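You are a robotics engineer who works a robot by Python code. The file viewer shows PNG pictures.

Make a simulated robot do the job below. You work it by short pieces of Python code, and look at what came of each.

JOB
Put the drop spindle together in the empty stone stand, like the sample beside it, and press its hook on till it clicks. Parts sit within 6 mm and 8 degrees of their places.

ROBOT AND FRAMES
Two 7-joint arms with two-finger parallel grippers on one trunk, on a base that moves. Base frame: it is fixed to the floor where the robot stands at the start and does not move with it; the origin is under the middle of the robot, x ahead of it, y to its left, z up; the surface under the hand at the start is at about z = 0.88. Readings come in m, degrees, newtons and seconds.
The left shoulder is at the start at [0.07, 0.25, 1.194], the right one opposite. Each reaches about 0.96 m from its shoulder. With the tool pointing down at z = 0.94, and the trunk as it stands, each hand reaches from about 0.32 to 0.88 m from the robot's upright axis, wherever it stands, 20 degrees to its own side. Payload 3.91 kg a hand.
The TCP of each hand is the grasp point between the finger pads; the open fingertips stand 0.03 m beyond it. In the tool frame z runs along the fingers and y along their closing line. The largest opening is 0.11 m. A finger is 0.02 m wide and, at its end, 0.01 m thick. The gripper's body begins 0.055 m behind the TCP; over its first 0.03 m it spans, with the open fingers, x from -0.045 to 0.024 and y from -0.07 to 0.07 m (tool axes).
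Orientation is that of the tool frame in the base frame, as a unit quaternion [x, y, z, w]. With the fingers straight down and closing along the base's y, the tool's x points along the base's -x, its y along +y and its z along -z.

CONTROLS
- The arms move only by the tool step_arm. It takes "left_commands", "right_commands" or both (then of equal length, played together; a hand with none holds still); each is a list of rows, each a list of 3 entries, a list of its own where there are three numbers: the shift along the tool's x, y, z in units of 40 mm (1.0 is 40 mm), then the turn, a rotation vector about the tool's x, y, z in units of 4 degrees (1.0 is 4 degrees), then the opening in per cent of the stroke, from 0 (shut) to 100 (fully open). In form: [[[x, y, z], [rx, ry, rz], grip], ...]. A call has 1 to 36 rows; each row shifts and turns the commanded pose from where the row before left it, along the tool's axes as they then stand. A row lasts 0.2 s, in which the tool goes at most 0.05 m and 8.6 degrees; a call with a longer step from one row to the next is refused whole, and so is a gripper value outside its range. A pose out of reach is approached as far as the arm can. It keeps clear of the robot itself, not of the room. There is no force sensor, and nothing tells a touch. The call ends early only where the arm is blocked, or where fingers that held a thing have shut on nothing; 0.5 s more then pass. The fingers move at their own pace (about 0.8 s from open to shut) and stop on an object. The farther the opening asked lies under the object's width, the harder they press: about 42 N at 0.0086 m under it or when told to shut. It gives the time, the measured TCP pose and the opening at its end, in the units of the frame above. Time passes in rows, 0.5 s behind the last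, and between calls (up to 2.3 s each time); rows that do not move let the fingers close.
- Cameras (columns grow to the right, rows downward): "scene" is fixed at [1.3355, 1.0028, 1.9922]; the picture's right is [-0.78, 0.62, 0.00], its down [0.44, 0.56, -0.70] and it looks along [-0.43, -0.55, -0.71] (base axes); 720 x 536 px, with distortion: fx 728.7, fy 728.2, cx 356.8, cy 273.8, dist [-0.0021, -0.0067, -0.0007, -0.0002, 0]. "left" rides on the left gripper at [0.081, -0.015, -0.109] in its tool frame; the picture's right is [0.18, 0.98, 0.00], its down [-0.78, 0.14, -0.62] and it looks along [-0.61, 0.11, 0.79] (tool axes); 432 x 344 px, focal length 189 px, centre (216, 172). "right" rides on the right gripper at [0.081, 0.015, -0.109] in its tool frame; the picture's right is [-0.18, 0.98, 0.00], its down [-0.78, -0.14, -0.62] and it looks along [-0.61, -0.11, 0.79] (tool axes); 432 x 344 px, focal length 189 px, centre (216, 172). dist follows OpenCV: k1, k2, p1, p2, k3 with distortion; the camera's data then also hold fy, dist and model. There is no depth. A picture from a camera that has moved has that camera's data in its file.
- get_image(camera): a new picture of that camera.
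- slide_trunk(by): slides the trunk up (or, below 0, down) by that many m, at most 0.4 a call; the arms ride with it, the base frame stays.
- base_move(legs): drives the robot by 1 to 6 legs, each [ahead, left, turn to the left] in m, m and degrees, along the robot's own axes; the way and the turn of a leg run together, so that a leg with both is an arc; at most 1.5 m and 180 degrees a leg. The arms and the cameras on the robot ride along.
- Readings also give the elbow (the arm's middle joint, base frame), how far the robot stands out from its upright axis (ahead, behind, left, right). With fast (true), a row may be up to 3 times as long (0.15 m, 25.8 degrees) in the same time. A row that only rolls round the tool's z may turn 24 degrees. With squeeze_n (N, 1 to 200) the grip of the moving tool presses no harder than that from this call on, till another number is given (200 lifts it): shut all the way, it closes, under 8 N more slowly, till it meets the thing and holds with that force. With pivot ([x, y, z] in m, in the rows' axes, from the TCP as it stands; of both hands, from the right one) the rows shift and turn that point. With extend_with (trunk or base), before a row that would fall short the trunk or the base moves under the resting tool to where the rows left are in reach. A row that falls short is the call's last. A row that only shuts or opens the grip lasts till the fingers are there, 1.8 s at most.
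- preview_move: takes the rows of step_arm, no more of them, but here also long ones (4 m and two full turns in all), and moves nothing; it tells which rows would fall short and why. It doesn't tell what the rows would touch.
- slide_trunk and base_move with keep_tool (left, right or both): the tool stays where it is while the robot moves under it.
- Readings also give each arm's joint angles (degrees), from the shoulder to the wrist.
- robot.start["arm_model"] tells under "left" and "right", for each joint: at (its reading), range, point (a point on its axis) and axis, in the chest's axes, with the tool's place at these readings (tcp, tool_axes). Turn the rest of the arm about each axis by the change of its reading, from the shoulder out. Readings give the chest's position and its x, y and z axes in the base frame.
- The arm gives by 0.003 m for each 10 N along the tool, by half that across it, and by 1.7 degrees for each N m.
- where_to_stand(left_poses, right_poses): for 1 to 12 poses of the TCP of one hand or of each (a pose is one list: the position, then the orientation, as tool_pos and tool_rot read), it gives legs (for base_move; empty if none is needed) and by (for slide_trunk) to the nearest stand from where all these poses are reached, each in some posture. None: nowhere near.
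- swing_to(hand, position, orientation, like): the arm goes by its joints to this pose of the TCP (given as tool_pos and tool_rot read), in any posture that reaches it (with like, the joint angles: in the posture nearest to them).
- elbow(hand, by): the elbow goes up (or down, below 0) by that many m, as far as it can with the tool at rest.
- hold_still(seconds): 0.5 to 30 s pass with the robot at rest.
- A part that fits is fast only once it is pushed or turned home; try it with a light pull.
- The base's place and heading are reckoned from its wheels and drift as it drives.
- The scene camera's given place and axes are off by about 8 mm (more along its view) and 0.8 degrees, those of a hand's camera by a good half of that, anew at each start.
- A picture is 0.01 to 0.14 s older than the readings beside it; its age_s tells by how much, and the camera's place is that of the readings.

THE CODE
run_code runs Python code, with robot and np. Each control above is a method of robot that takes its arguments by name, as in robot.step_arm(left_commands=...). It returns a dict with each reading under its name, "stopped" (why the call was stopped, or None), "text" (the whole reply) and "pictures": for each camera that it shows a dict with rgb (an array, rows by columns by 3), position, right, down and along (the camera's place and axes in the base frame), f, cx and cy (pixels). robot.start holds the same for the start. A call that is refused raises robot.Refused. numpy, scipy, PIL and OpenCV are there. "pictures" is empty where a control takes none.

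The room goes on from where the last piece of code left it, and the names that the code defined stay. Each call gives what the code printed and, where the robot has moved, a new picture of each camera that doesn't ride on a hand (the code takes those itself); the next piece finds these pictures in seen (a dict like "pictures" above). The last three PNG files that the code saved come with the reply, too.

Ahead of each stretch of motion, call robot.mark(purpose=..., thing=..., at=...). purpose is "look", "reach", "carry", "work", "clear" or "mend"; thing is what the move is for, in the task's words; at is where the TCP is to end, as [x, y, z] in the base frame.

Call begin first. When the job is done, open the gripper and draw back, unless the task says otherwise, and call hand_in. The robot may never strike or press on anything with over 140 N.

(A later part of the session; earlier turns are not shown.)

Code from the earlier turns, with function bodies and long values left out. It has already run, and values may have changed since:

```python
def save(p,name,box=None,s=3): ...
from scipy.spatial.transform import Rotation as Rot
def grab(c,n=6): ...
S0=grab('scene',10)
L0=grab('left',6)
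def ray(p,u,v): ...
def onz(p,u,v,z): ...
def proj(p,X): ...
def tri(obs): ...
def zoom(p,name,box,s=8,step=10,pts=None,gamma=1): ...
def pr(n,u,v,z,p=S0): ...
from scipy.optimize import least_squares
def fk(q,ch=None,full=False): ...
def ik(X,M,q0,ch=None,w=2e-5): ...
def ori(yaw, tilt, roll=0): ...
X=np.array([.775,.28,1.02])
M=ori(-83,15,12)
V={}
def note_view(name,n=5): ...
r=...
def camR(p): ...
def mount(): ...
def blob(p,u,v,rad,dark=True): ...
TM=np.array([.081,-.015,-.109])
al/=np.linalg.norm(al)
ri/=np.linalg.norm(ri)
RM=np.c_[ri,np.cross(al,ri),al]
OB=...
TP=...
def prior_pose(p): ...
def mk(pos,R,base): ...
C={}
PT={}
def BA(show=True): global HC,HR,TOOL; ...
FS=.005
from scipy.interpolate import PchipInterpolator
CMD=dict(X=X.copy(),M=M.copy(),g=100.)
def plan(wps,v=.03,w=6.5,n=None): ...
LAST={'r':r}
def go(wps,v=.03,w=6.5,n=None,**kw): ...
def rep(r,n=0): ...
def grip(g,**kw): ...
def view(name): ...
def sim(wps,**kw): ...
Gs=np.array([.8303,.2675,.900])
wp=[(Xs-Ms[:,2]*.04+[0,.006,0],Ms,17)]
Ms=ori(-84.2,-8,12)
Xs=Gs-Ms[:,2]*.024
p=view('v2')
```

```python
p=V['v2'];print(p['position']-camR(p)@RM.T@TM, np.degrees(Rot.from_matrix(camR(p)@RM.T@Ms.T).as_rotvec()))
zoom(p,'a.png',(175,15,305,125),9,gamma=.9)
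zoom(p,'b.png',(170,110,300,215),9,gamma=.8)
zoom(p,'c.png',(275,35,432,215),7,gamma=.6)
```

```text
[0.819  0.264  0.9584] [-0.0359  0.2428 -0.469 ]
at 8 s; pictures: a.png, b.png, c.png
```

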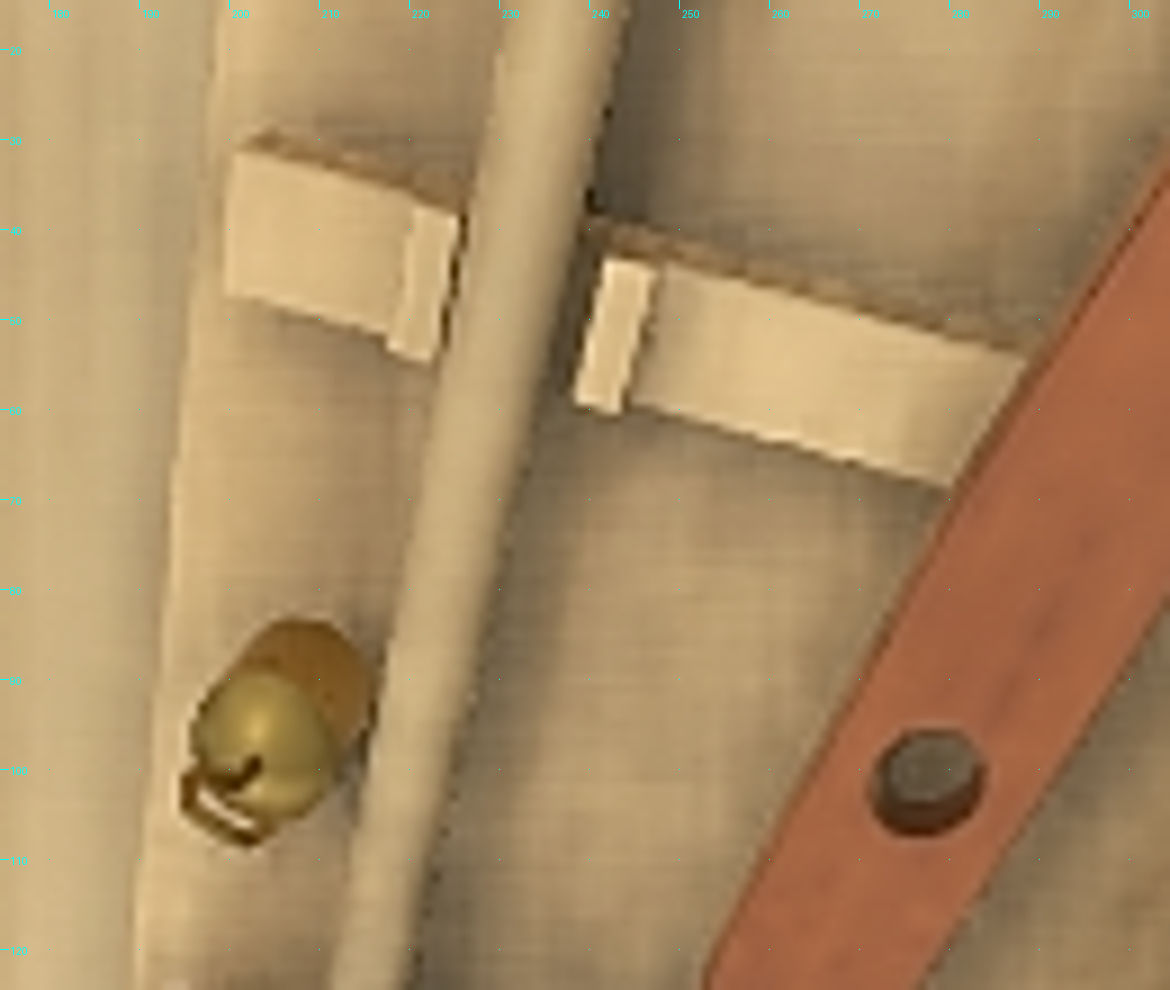

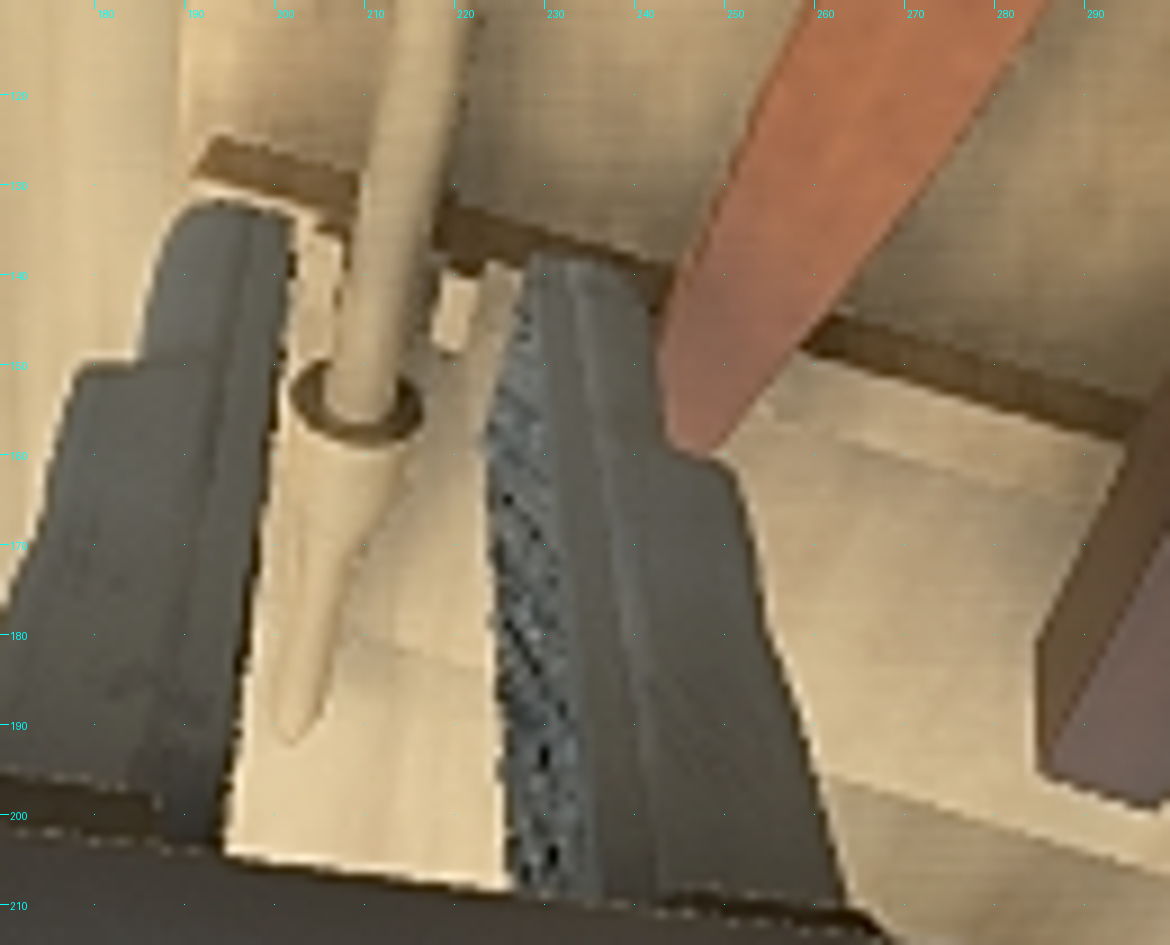

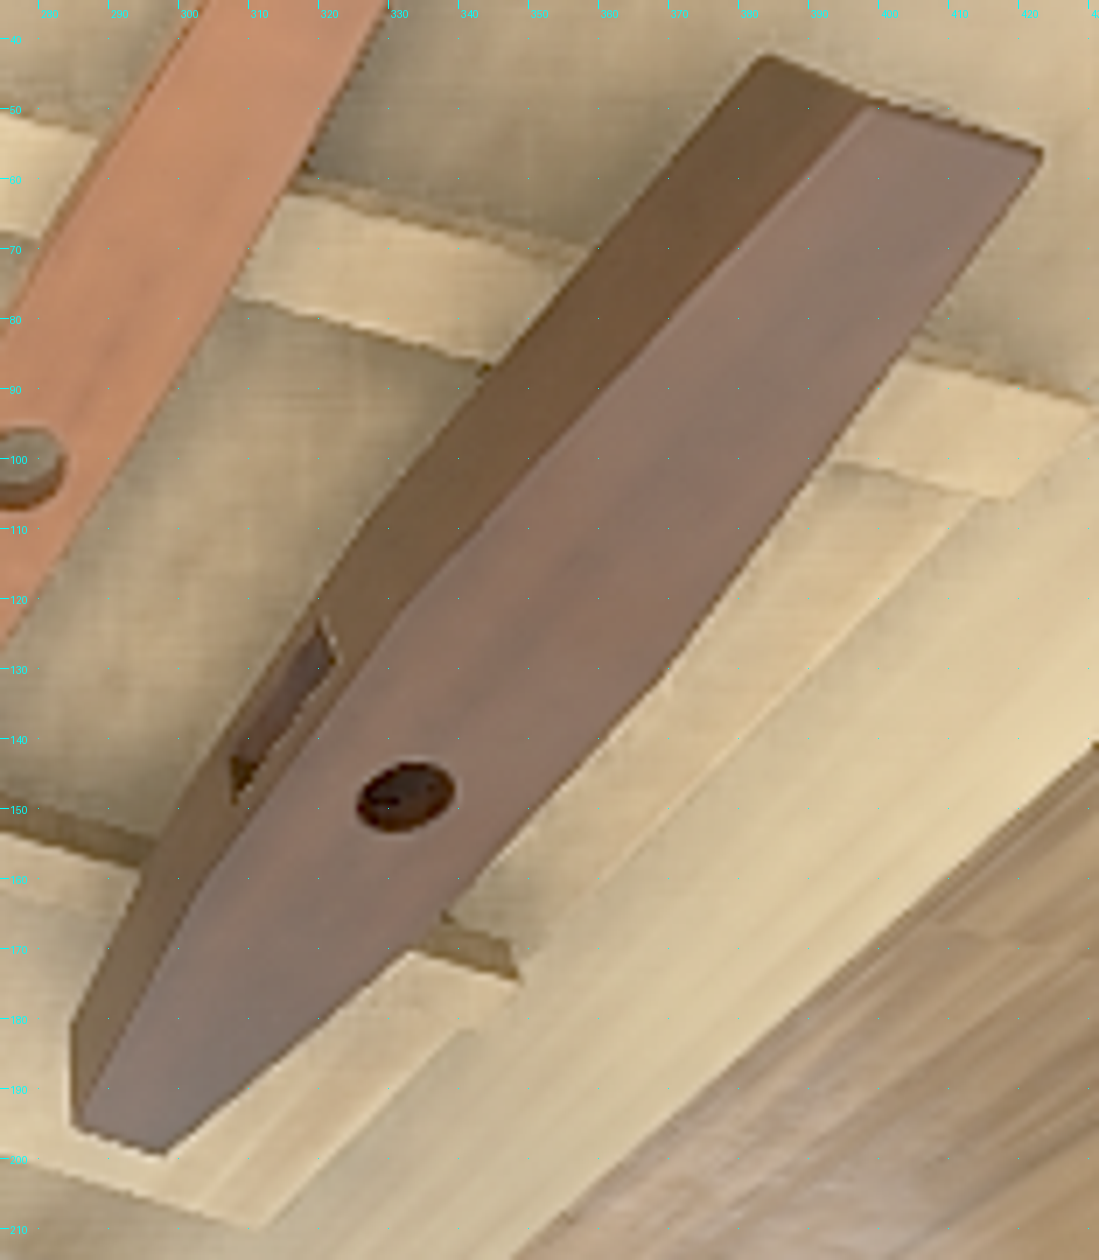

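```python
def prior_pose(p):
    r=p['r'];R1=Rot.from_quat(r['left_tool_rot']).as_matrix();R2=camR(p)@RM.T
    R=Rot.from_matrix([R1,R2]).mean().as_matrix()
    t=.55*np.array(r['left_tool_pos'])+.45*(p['position']-R2@TM)
    if 'cmd' in p and np.linalg.norm(t-p['cmd']['X'])<.003: t=.7*t+.3*p['cmd']['X']
    return t,R
def add(v,**kw):
    for n,uv in kw.items(): OB.setdefault(n,{})[v]=uv
add('v2',Khole=blob(V['v2'],332.4,148.3,9),Nhole=(277.7,101.2),button=blob(V['v2'],103,54,15),K1p=(398,49.9),K1m=(423.3,56.6),K2p=(285,195.3),K2m=(297.7,199.7),
 r1c=(200.8,31.3),r1d=(199.2,46.8),r1b=(418.5,106),r2c=(190.6,129.2),T2=(311.3,209.3),sh_bulb=(209.1,154.1),sh_bot=(201.7,191.3),cap=(203.6,96.5),N2m=(248,160.3),
 r2a=(348.8,174.9),Kb1p=(384,42),Kb2p=(284.6,181),hook=(197.8,106.5))
add('S',r2a=(377.3,305.3),Kb2p=(370,326.7),Kb1p=(326.3,291.3));add('v1',hook=(177,89))
TP+=[(None,[.0105,-.0096,.03],(202.3,134),1),(None,[.0105,.0096,.03],(228.2,138.2),1),(None,[-.0105,.0096,.03],(223.2,158.3),1),('v2',[0,-.018,.03],(318.3,330.5),1.5)]
BA()
def cyl(obs,A,B,r0,free=(0,2)):
    # fit a cylinder's axis to silhouette points
    def unp(x):
        a=np.array(A,float);b=np.array(B,float);a[list(free)]+=x[:2];b[list(free)]+=x[2:4];return a,b
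    def f(x):
        a,b=unp(x);u=(b-a)/np.linalg.norm(b-a);res=[]
        for c,uu,vv in obs:
            n=np.cross(ray(c,uu,vv),u);n/=np.linalg.norm(n);res.append((abs(n@(a-c['position']))-x[4])/.0003)
        return np.r_[res,x[:4]/.001]
    s=least_squares(f,[0,0,0,0,r0],x_scale=.001);return (*unp(s.x),s.x[4],s.fun.round(1))
o=[(C['v2'],*q) for q in [(229.7,20),(243.2,20),(222.4,60),(233.6,60),(215,100),(223.7,100),(211.4,120),(219.6,120),(207.7,140),(215.7,140)]]+[(C['v1'],*q) for q in [(199,40),(205,40),(193,80),(198.7,80),(188.2,110),(193.8,110)]]
print(cyl(o,PT['sh_top'],PT['sh_bulb'],.004))
for q in [(207.3,83.2),(207.7,90.7),(216,92)]: print(onz(C['v2'],*q,PT['T2'][2]))
for q in [(183.5,97.5),(183.5,84.8),(177,91)]: print(onz(C['v1'],*q,.897))
print([onz(C['v2'],*q,PT['r2c'][2]) for q in [(204,132.6),(224,138.3)]])
```

```text
cost 23.116546858466783 hand [-0.0043  0.0029  0.0071  0.0032 -0.0011  0.0002] [0.0008 0.0005 0.001  0.0035 0.0024 0.0032] scene [ 0.0012 -0.0011  0.002  -0.007   0.0063  0.0107] f 0.0029272792105703802 0.003999411788595548
v0 [-0.      0.      0.     -0.0002  0.      0.0001]
v1 [ 0.0002 -0.0004 -0.0001 -0.0002 -0.001  -0.0003]
v2 [-0.0002  0.0004  0.0001  0.      0.0009  0.0003]
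Khole [0.7393 0.2396 0.9159] 0.0009 {'S': [0.1, -0.1], 'v1': [0.1, -0.1], 'v2': [-0.1, -0.0]}
Nhole [0.7909 0.2268 0.9022] 0.001 {'S': [0.1, 0.0], 'v1': [-0.0, -0.1], 'v2': [-0.0, 0.0]}
button [0.9322 0.2423 0.9002] 0.001 {'S': [-0.0, 0.0], 'v1': [-0.1, -0.0], 'v2': [0.1, 0.0]}
N1p [0.7932 0.1618 0.9012] 0.0018 {'S': [-0.2, -0.1], 'v1': [0.0, 0.1]}
N1m [0.7834 0.1624 0.9025] 0.0019 {'S': [0.1, 0.0], 'v1': [-0.0, -0.1]}
N2p [0.798  0.2918 0.902 ] 0.0014 {'S': [-0.3, 0.0], 'v1': [0.1, 0.1]}
N2m [0.7883 0.291  0.901 ] 0.0012 {'S': [-0.1, 0.4], 'v1': [0.2, -0.4], 'v2': [-0.0, 0.3]}
K1p [0.7509 0.176  0.9158] 0.0012 {'S': [0.1, -0.1], 'v1': [-0.3, 0.2], 'v2': [0.1, -0.1]}
K1m [0.7373 0.1748 0.9151] 0.0011 {'S': [-0.1, 0.1], 'v1': [-0.3, 0.1], 'v0': [-0.1, -0.1], 'v2': [0.1, 0.0]}
K2p [0.7416 0.3042 0.9154] 0.0011 {'S': [-0.1, -0.1], 'v1': [0.3, 0.1], 'v0': [0.2, 0.2], 'v2': [-0.1, -0.1]}
K2m [0.7277 0.3037 0.9154] 0.0011 {'S': [-0.2, 0.0], 'v1': [-0.2, 0.2], 'v2': [0.2, -0.1]}
T2 [0.6821 0.343  0.8833] 0.0012 {'S': [0.4, -0.2], 'v1': [-0.1, -0.1], 'v0': [-0.2, -0.1], 'v2': [-0.1, -0.1]}
T1 [0.8502 0.3588 0.8851] 0.0013 {'S': [0.1, -0.0], 'v1': [-0.1, -0.1]}
r1a [0.7023 0.1892 0.8938] 0.0014 {'S': [-0.2, 0.2], 'v1': [0.1, 0.1], 'v0': [-0.1, 0.1]}
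r1b [0.7011 0.1986 0.8947] 0.0013 {'S': [0.1, -0.3], 'v1': [-0.0, 0.1], 'v2': [-0.0, -0.1]}
r1c [0.86   0.2049 0.8935] 0.0012 {'S': [0.1, -0.1], 'v1': [0.1, 0.2], 'v2': [-0.1, -0.1]}
r1d [0.8591 0.2142 0.8937] 0.0012 {'S': [0.2, -0.1], 'v1': [-0.0, 0.1], 'v2': [-0.1, -0.1]}
r2c [0.8522 0.2837 0.8953] 0.0011 {'S': [-0.2, -0.1], 'v1': [-0.0, 0.2], 'v2': [0.0, -0.1]}
r2d [0.8513 0.293  0.8951] 0.0013 {'S': [0.2, 0.0], 'v1': [-0.1, -0.1]}
stand [0.7064 0.4361 0.9153] 0.0016 {'S': [0.0, 0.0], 'v0': [-0.0, 0.0]}
st1 [0.6625 0.4705 0.9144] 0.0017 {'S': [0.1, 0.0], 'v0': [-0.1, 0.0]}
st2 [0.7517 0.403  0.913 ] 0.0016 {'S': [-0.3, -0.2], 'v0': [0.5, -0.1]}
sh_top [0.8416 0.1566 0.897 ] 0.0032 {'S': [-0.1, -0.1], 'v1': [0.0, 0.0]}
sh_bot [0.821  0.365  0.8998] 0.0018 {'S': [0.4, 0.0], 'v1': [-0.1, -0.4], 'v2': [-0.1, 0.2]}
sh_bulb [0.8269 0.3015 0.9005] 0.0019 {'S': [-0.1, 0.3], 'v1': [-0.0, -0.3], 'v2': [0.1, 0.3]}
cap [0.8465 0.2462 0.8981] 0.002 {'S': [-0.1, 0.1], 'v1': [-0.4, -0.0], 'v2': [0.3, 0.0]}
r2a [0.6939 0.2698 0.8941] 0.0013 {'v2': [0.1, 0.1], 'S': [-0.3, 0.4]}
Kb1p [0.7508 0.1756 0.8966] 0.0017 {'v2': [0.0, 0.0], 'S': [-0.2, 0.1]}
Kb2p [0.7412 0.3039 0.8955] 0.0012 {'v2': [0.1, 0.1], 'S': [-0.1, 0.1]}
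hook [0.8458 0.2447 0.9198] 0.0013 {'v2': [-0.3, 0.0], 'v1': [0.6, -0.0]}
[ 0.1  0.4  0.8  0.9 -0.  -1.2 -0.6  1.2 -0.4 -0.5  0.9 -0.8 -0.4 -1.  -0.8  1.1 -0.7 -0.7]
(array([0.8412, 0.1566, 0.8965]), array([0.8276, 0.3015, 0.9   ]), np.float64(0.0035991117542805997), array([ 1.7,  2. ,  1.3,  0.8,  0.9, -1.6,  0.4, -0.6,  0.1,  1.1, -1.6, -1. , -1.9, -0.3, -1. , -0.5, -0.4, -0.5,  0.7, -0.5]))
[0.8489 0.2409 0.8833]
[0.847  0.247  0.8833]
[0.8395 0.2454 0.8833]
[0.8444 0.2533 0.897 ]
[0.8478 0.2394 0.897 ]
[0.8541 0.2485 0.897 ]
[array([0.8387, 0.282 , 0.8953]), array([0.8185, 0.28  , 0.8953])]
at 8 s; pictures: none, as the robot has not moved
```

```python
Gs=np.array([.8305,.2662,.8985]);Xs=Gs-Ms[:,2]*.0235
go([(Xs,Ms,17)],v=.012)
p=view('v3');zoom(p,'a.png',(140,70,320,220),7,gamma=.7);zoom(p['S'],'b.png',(280,290,380,380),9,gamma=.7)
```

```text
rows 6 stopped None pos [0.8265, 0.2611, 0.9217] err mm [ 0.5 -1.4  0.4] rot err [-0.09  0.21 -0.34] w 0.0192 q [78.4, 21.0, -77.2, 47.9, -116.9, 83.0, -56.9] chest [0.0055, -0.0008, 1.1924]
at 9 s; pictures: scene, a.png, b.png
```

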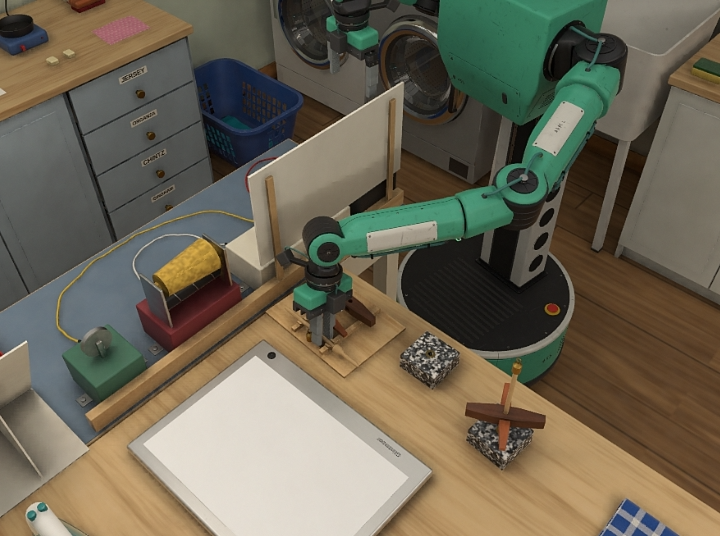

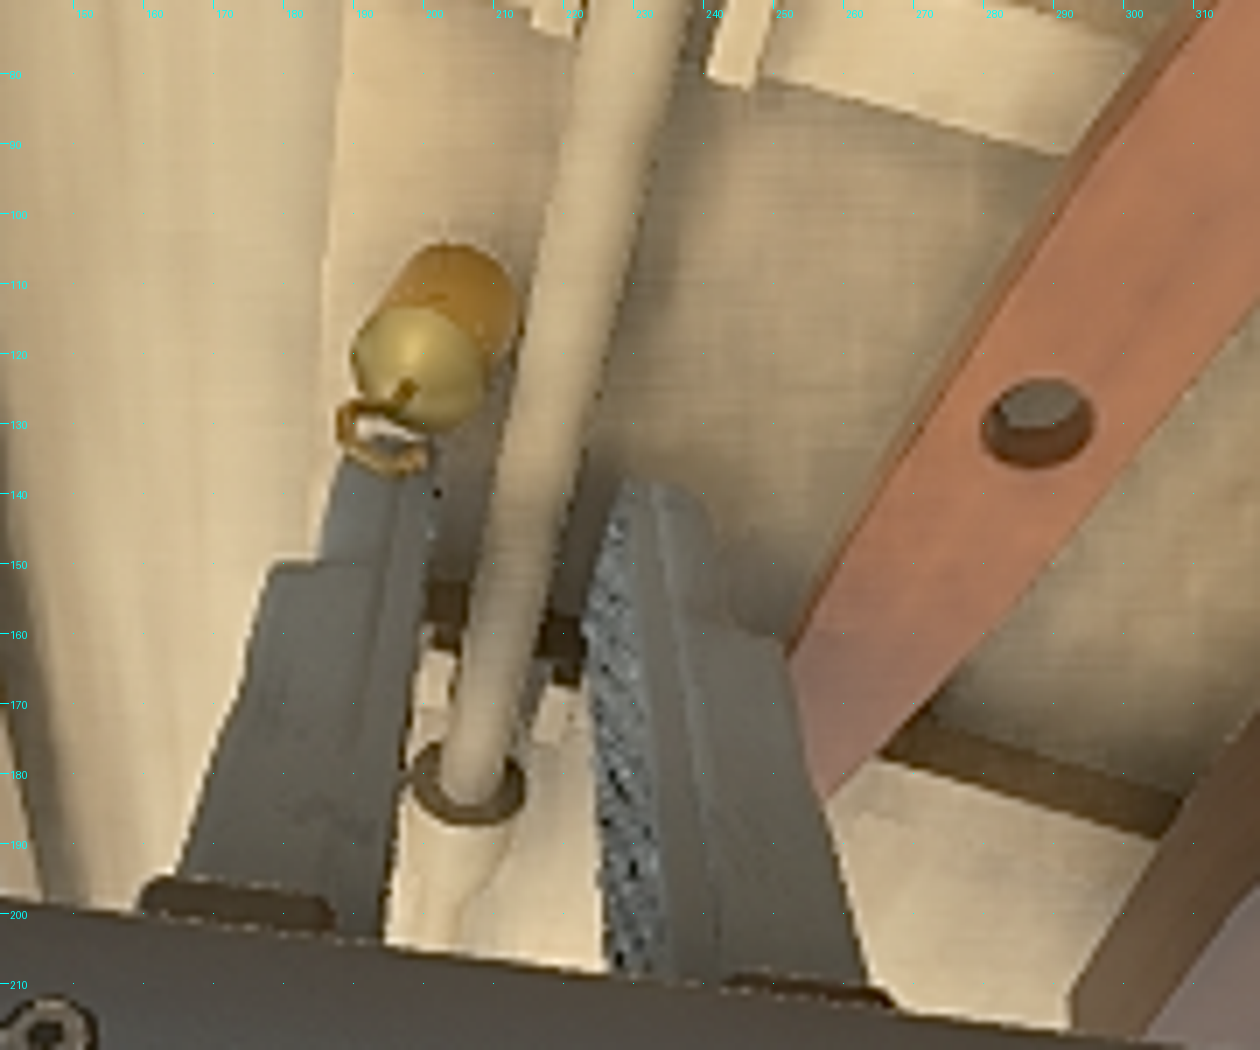

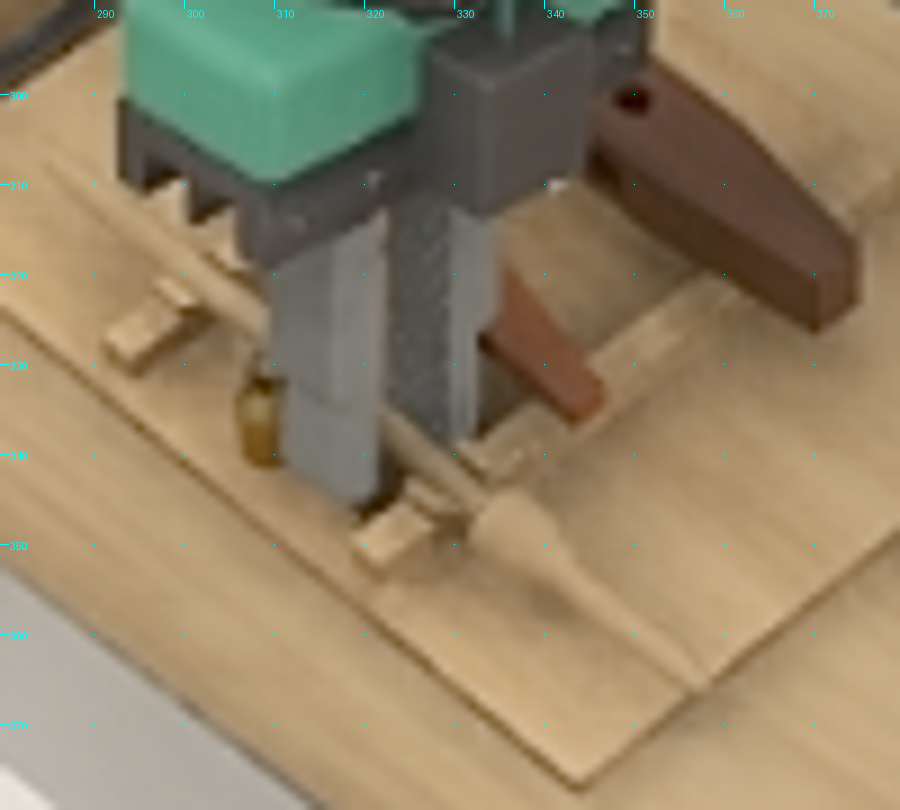

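```python
grip(0,squeeze_n=30)
p=view('v4');zoom(p,'a.png',(150,0,432,230),5,gamma=.6)
St=np.array([.7064,.4361,.916])
Mp=ori(-25,82)
tipT=Ms.T@(np.array([.8208,.365,.8988])-Xs);print(tipT)
Xp=St+[0,0,.02]-Mp@tipT
wp=[(Xs+[-.004,.002,.04],Ms,0),([.78,.32,1.03],ori(-70,22,8),0),([.715,.41,1.05],ori(-42,62,2),0),(Xp,Mp,0)]
sim(wp)
```

```text
rows 0 stopped None pos [0.826, 0.261, 0.9219] err mm [-0.  -1.5  0.6] rot err [0.36 0.04 0.1 ] w 0.0065 q [78.4, 21.0, -77.4, 48.1, -117.1, 83.1, -56.3] chest [0.0054, -0.0009, 1.1924]
[-0.0983 -0.0004  0.0371]
0 [0.8252 0.2627 0.9338] [  79.   21.  -77.   47. -117.   83.  -57.] 0.0 cam [0.833 0.136 1.044]
3 [0.8107 0.2772 0.9934] [  81.   26.  -73.   54. -112.   88.  -55.] 0.0 cam [0.822 0.164 1.117]
6 [0.7826 0.3165 1.0284] [ 77.  38. -61.  63. -98.  84. -51.] 0.0 cam [0.798 0.259 1.185]
9 [0.7566 0.3526 1.0409] [ 69.  47. -53.  72. -89.  74. -46.] 0.0 cam [0.761 0.34  1.208]
12 [0.7306 0.3893 1.0485] [ 57.  57. -44.  81. -81.  59. -42.] 0.0 cam [0.714 0.42  1.212]
15 [0.7072 0.4198 1.0491] [ 44.  64. -38.  90. -75.  39. -37.] 0.0 cam [0.66  0.475 1.2  ]
18 [0.6879 0.4426 1.0403] [ 29.  69. -31.  97. -71.  15. -39.] 0.0 cam [0.603 0.505 1.17 ]
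19 [0.6853 0.4455 1.0385] [ 27.  69. -30.  98. -70.  12. -39.] 0.0 cam [0.595 0.508 1.165]
every row is in reach
at 11 s; pictures: scene, a.png
```

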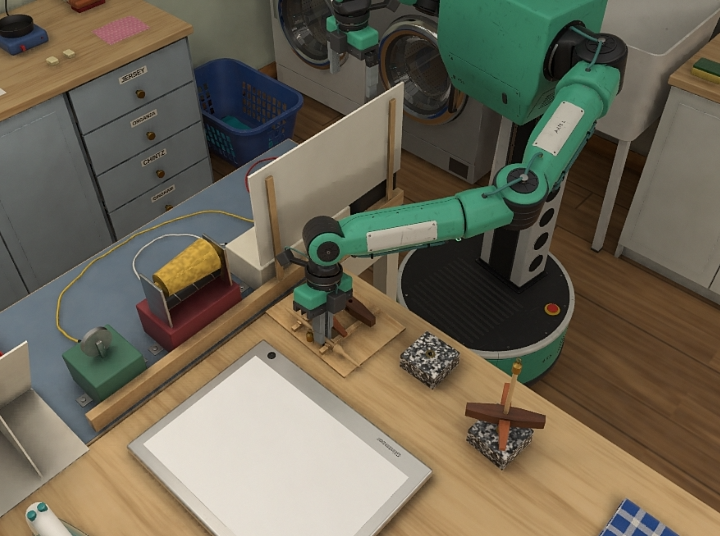

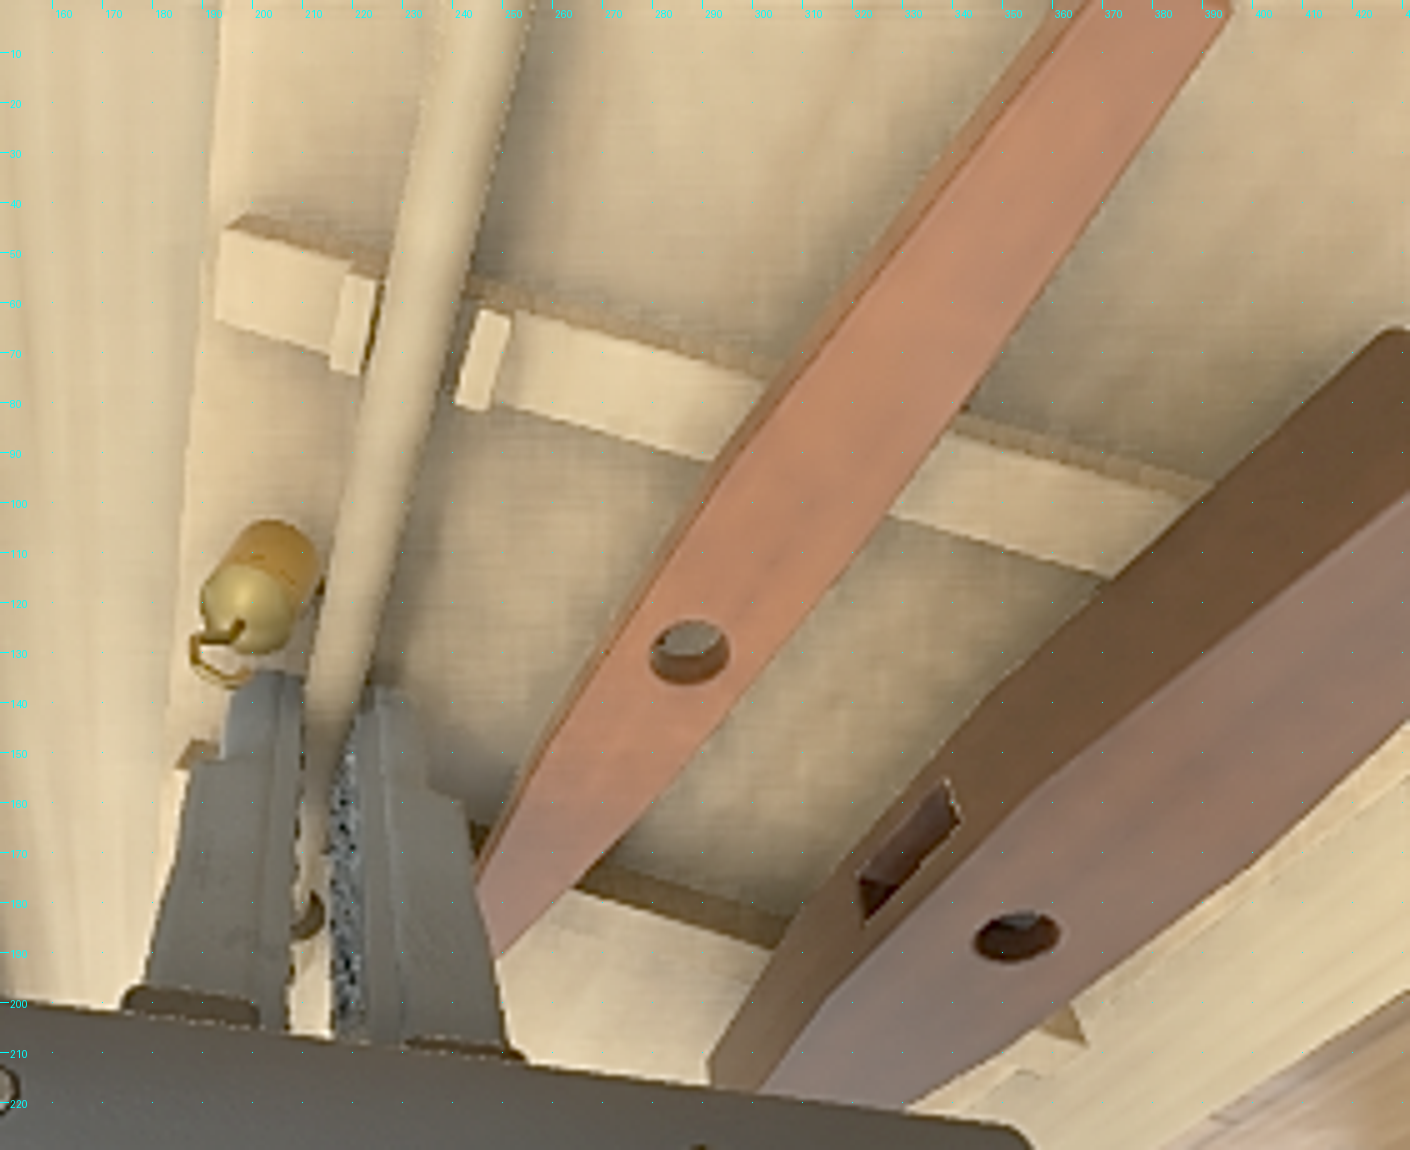

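```python
Mp=ori(-30,82);Xp=St+[0,0,.012]-Mp@tipT
robot.mark(purpose='carry',thing='spindle shaft',at=(Xp-[0,0,.04]).tolist())
go([(Xs+[-.006,.003,.04],Ms,0),([.78,.32,1.03],ori(-70,22,8),0),([.715,.41,1.05],ori(-44,62,2),0),(Xp,Mp,0)])
p=view('v5');save(p,'a.png');t,R=prior_pose(p);print(t+R@tipT)
zoom(p['S'],'b.png',(385,300,475,395),11,gamma=.8,pts=[proj(C['S'],t+R@tipT),proj(C['S'],St)])
```

```text
rows 19 stopped None pos [0.687, 0.4454, 1.0316] err mm [ 0.8 -1.9  1.1] rot err [-0.04  0.32  0.11] w 0.0065 q [23.2, 64.9, -22.3, 94.8, -61.1, 20.6, -52.1] chest [0.0043, 0.002, 1.1945]
[0.7063 0.4354 0.9284]
at 16 s; pictures: scene, a.png, b.png
```

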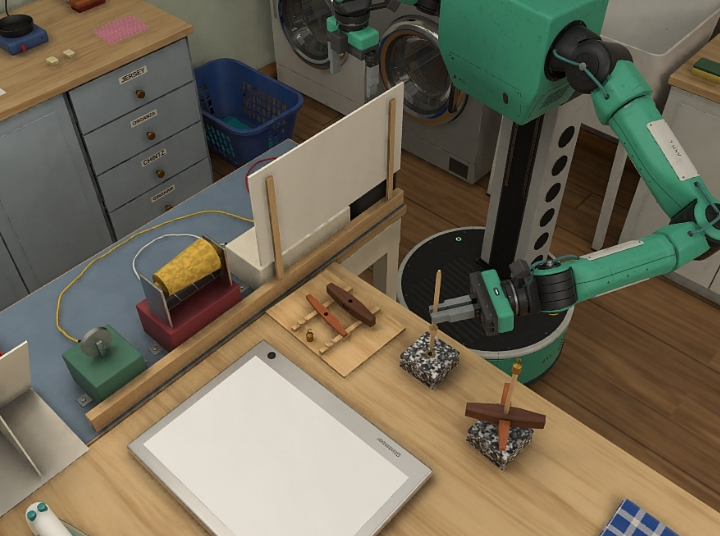

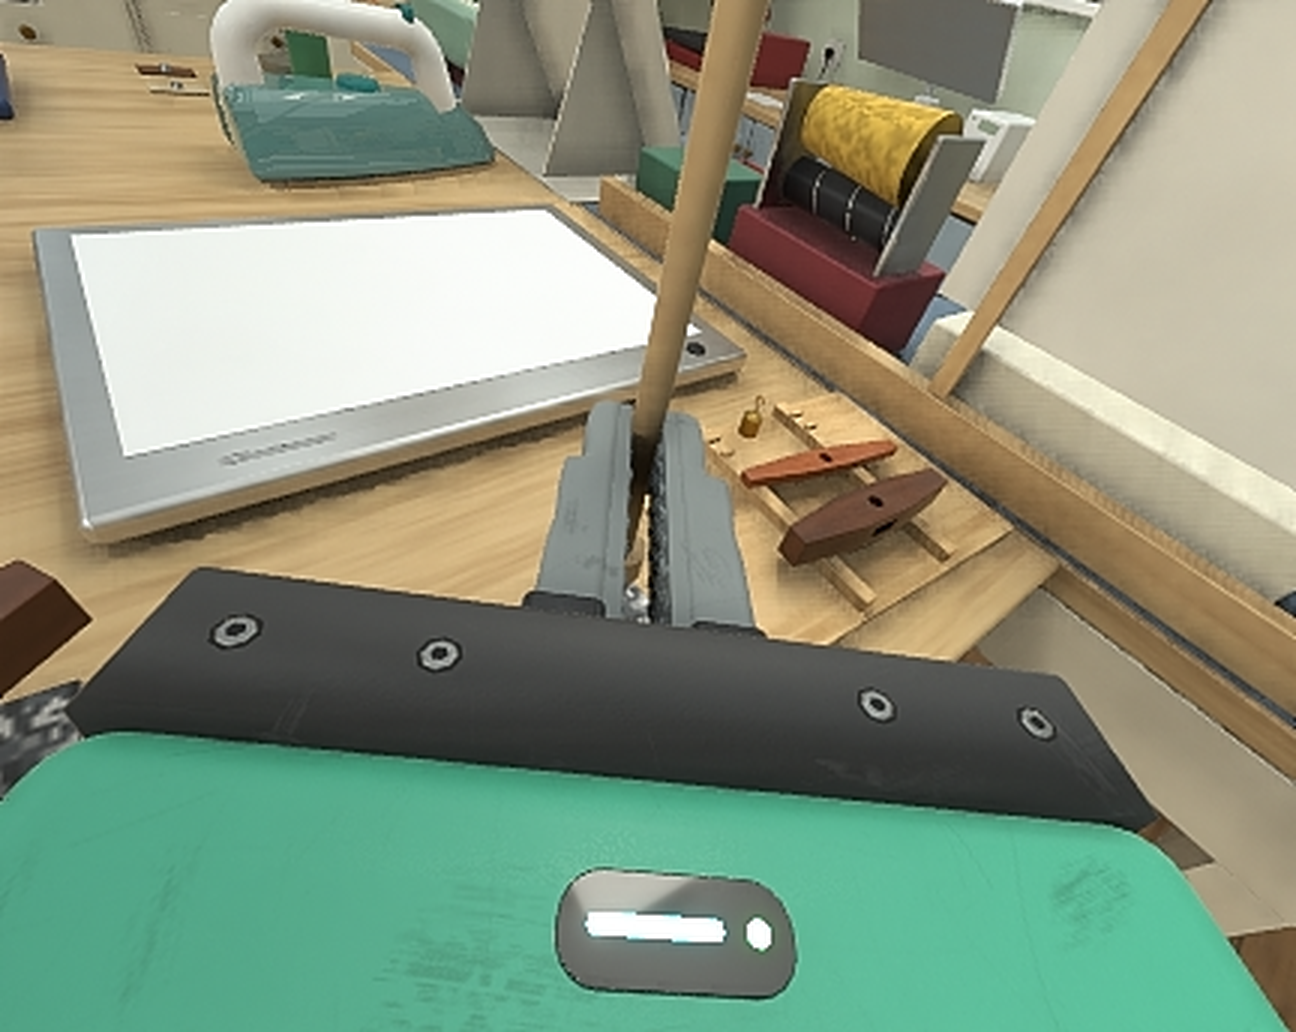

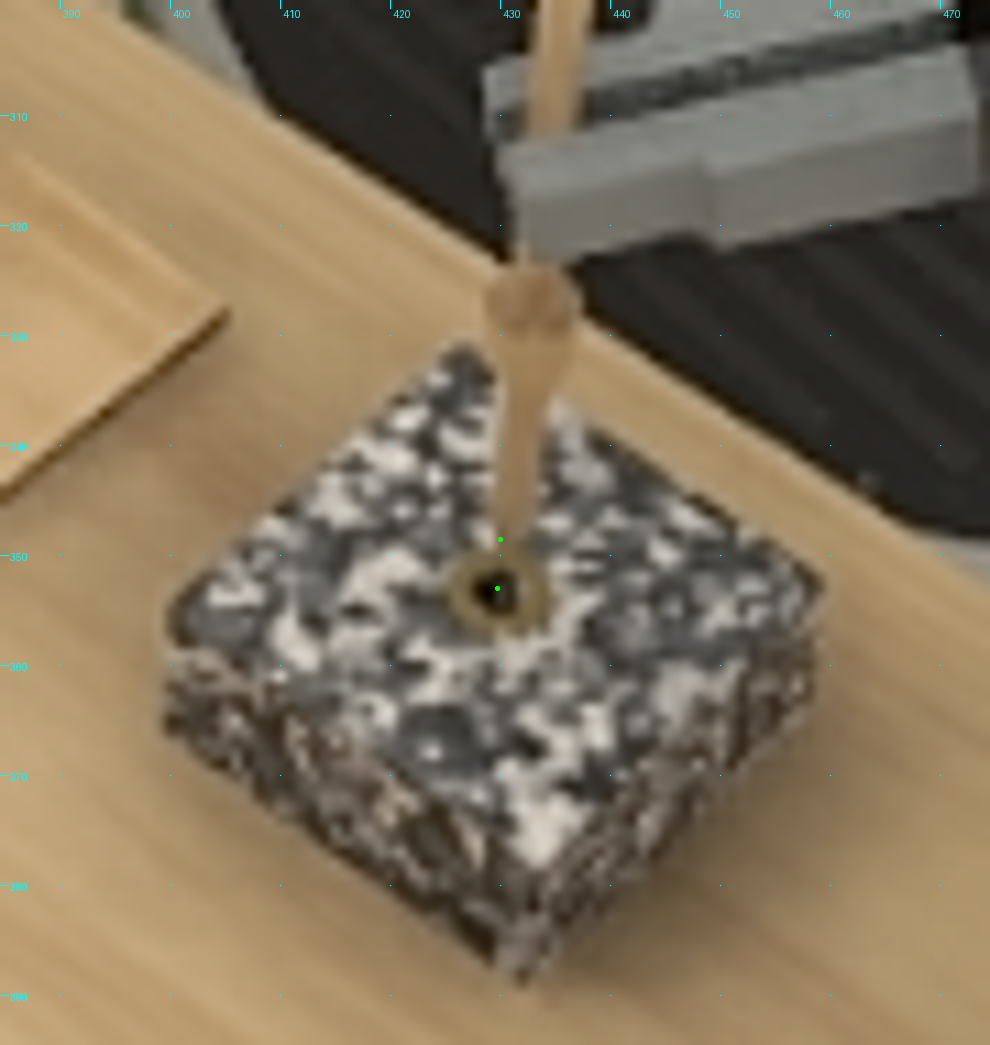

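```python
p=V['v5'];zoom(p,'a.png',(220,105,360,220),9,gamma=.7)
d=dict(p['S']);d['rgb']=np.clip(128+2*(p['S']['rgb'].astype(float)-S0['rgb']),0,255).astype(np.uint8)
zoom(p['S'],'b.png',(405,260,475,365),10,gamma=.7);zoom(V['v3'],'c.png',(270,110,400,225),9,gamma=.6)
a=p['S']['rgb'].astype(float);ch=a[...,0]-a[...,2]
for v in list(range(270,310,4))+list(range(338,352)):
    u0=int(round(429.7+(353-v)*.115));w=np.clip(ch[v,u0-4:u0+5]-10,0,None);print(v,round((w*np.arange(u0-4,u0+5)).sum()/w.sum(),2),w.astype(int))
a=S0['rgb'].astype(float);print((a[348:359,424:437,0]).astype(int));print((a[348:359,424:437,0]-a[348:359,424:437,2]).astype(int))
print(blob(S0,429.7,353.2,3.2),blob(L0,189.8,173.6,3))
print(t+R@tipT,[proj(C['S'],t+R@(tipT+Ms.T@np.array([.0985,-.995,0])*h)) for h in (0,.02,.064,.13,.17,.209)])
```

```text
270 438.76 [ 0  3 18 35 39 28 10  0  0]
274 438.4 [ 8 28 50 60 59 46 24  5  0]
278 438.08 [ 1 19 41 58 63 58 43 22  4]
282 437.69 [ 6 25 49 62 64 56 36 12  0]
286 437.31 [ 0 13 38 56 63 62 49 27  7]
290 436.89 [ 2 20 44 59 62 57 39 16  0]
294 436.48 [ 0  9 32 53 64 63 52 30  9]
298 436.04 [ 1 17 43 61 65 61 44 19  2]
302 435.59 [ 5 26 48 59 59 50 30  9  0]
306 435.04 [ 0 10 32 50 56 51 34 12  0]
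338 431.91 [ 1  6 18 36 52 57 51 36 20]
339 431.69 [ 4  8 20 38 52 57 49 32 14]
340 431.45 [ 7 10 22 40 53 56 45 26 10]
341 431.37 [ 5 11 23 40 52 54 43 22  7]
342 431.35 [ 2  9 23 41 53 52 39 19  5]
343 431.29 [ 1  9 23 41 51 49 36 17  3]
344 431.22 [ 1  9 24 42 50 47 35 15  2]
345 431.12 [ 1  9 26 42 48 45 31 12  2]
346 431.14 [ 0  8 25 41 46 41 27 12  3]
347 430.97 [ 0  0  9 24 38 43 36 21 10]
348 430.7 [ 0  2 10 22 34 37 28 14  5]
349 430.17 [ 2  8 17 26 34 35 25 10  1]
350 429.78 [13 22 29 33 37 37 29 15  5]
351 429.84 [25 32 32 28 29 32 33 27 17]
[[ 98  92  64  82 159 209 117  52  71  73  92 133 124]
 [ 84  97  76  64 115 171 117  63  59  70  71  77  93]
 [ 58  80 101  99 105 109 105 104  95  87  84 120 134]
 [ 83 124 123 106 104  97  82 101 106 100 119 186 199]
 [141 136 104 102  62  43  26  54 109 105 113 156 130]
 [106 101 107  88  27   7  38  40 125 115 103 159 155]
 [ 56  64 110  99  48  12  41  33 102 111  99 123 167]
 [ 66  65  97 112 107  52  41  51  99 106  96 138 189]
 [ 78  74  67  96 109 106 110 107 103 104  88 174 191]
 [101  77  65  82  92  99 142 118 100 143 117 166 184]
 [108  95  91  97  99 100 158 177 162 190 186 178 161]]
[[ 5  6  7 12 17 19 16 12  9  7  8 11 11]
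 [ 6  7 12 20 27 30 30 25 17 11  8  8 10]
 [ 9 13 23 34 41 43 43 41 34 23 15 11 11]
 [13 22 36 45 44 41 40 43 45 39 28 19 15]
 [17 29 44 46 35 25 23 31 42 47 40 27 18]
 [16 31 46 43 27  7 11 20 36 49 47 32 21]
 [13 28 45 46 31 12 15 21 37 50 47 34 23]
 [ 9 20 38 47 42 34 30 36 46 51 44 31 23]
 [ 7 13 25 37 43 44 45 47 48 44 34 24 20]
 [ 8  8 14 23 31 38 41 42 39 32 25 21 18]
 [12 10 11 15 19 24 27 29 28 23 21 18 15]]
(np.float64(429.59), np.float64(353.38)) (np.float64(189.78), np.float64(173.88))
[0.7063 0.4354 0.9284] [array([430.0449, 348.5613]), array([430.7627, 341.782 ]), array([432.3975, 326.3391]), array([435.0041, 301.7109]), array([436.6817, 285.8545]), array([438.3948, 269.6598])]
at 16 s; pictures: a.png, b.png, c.png
```

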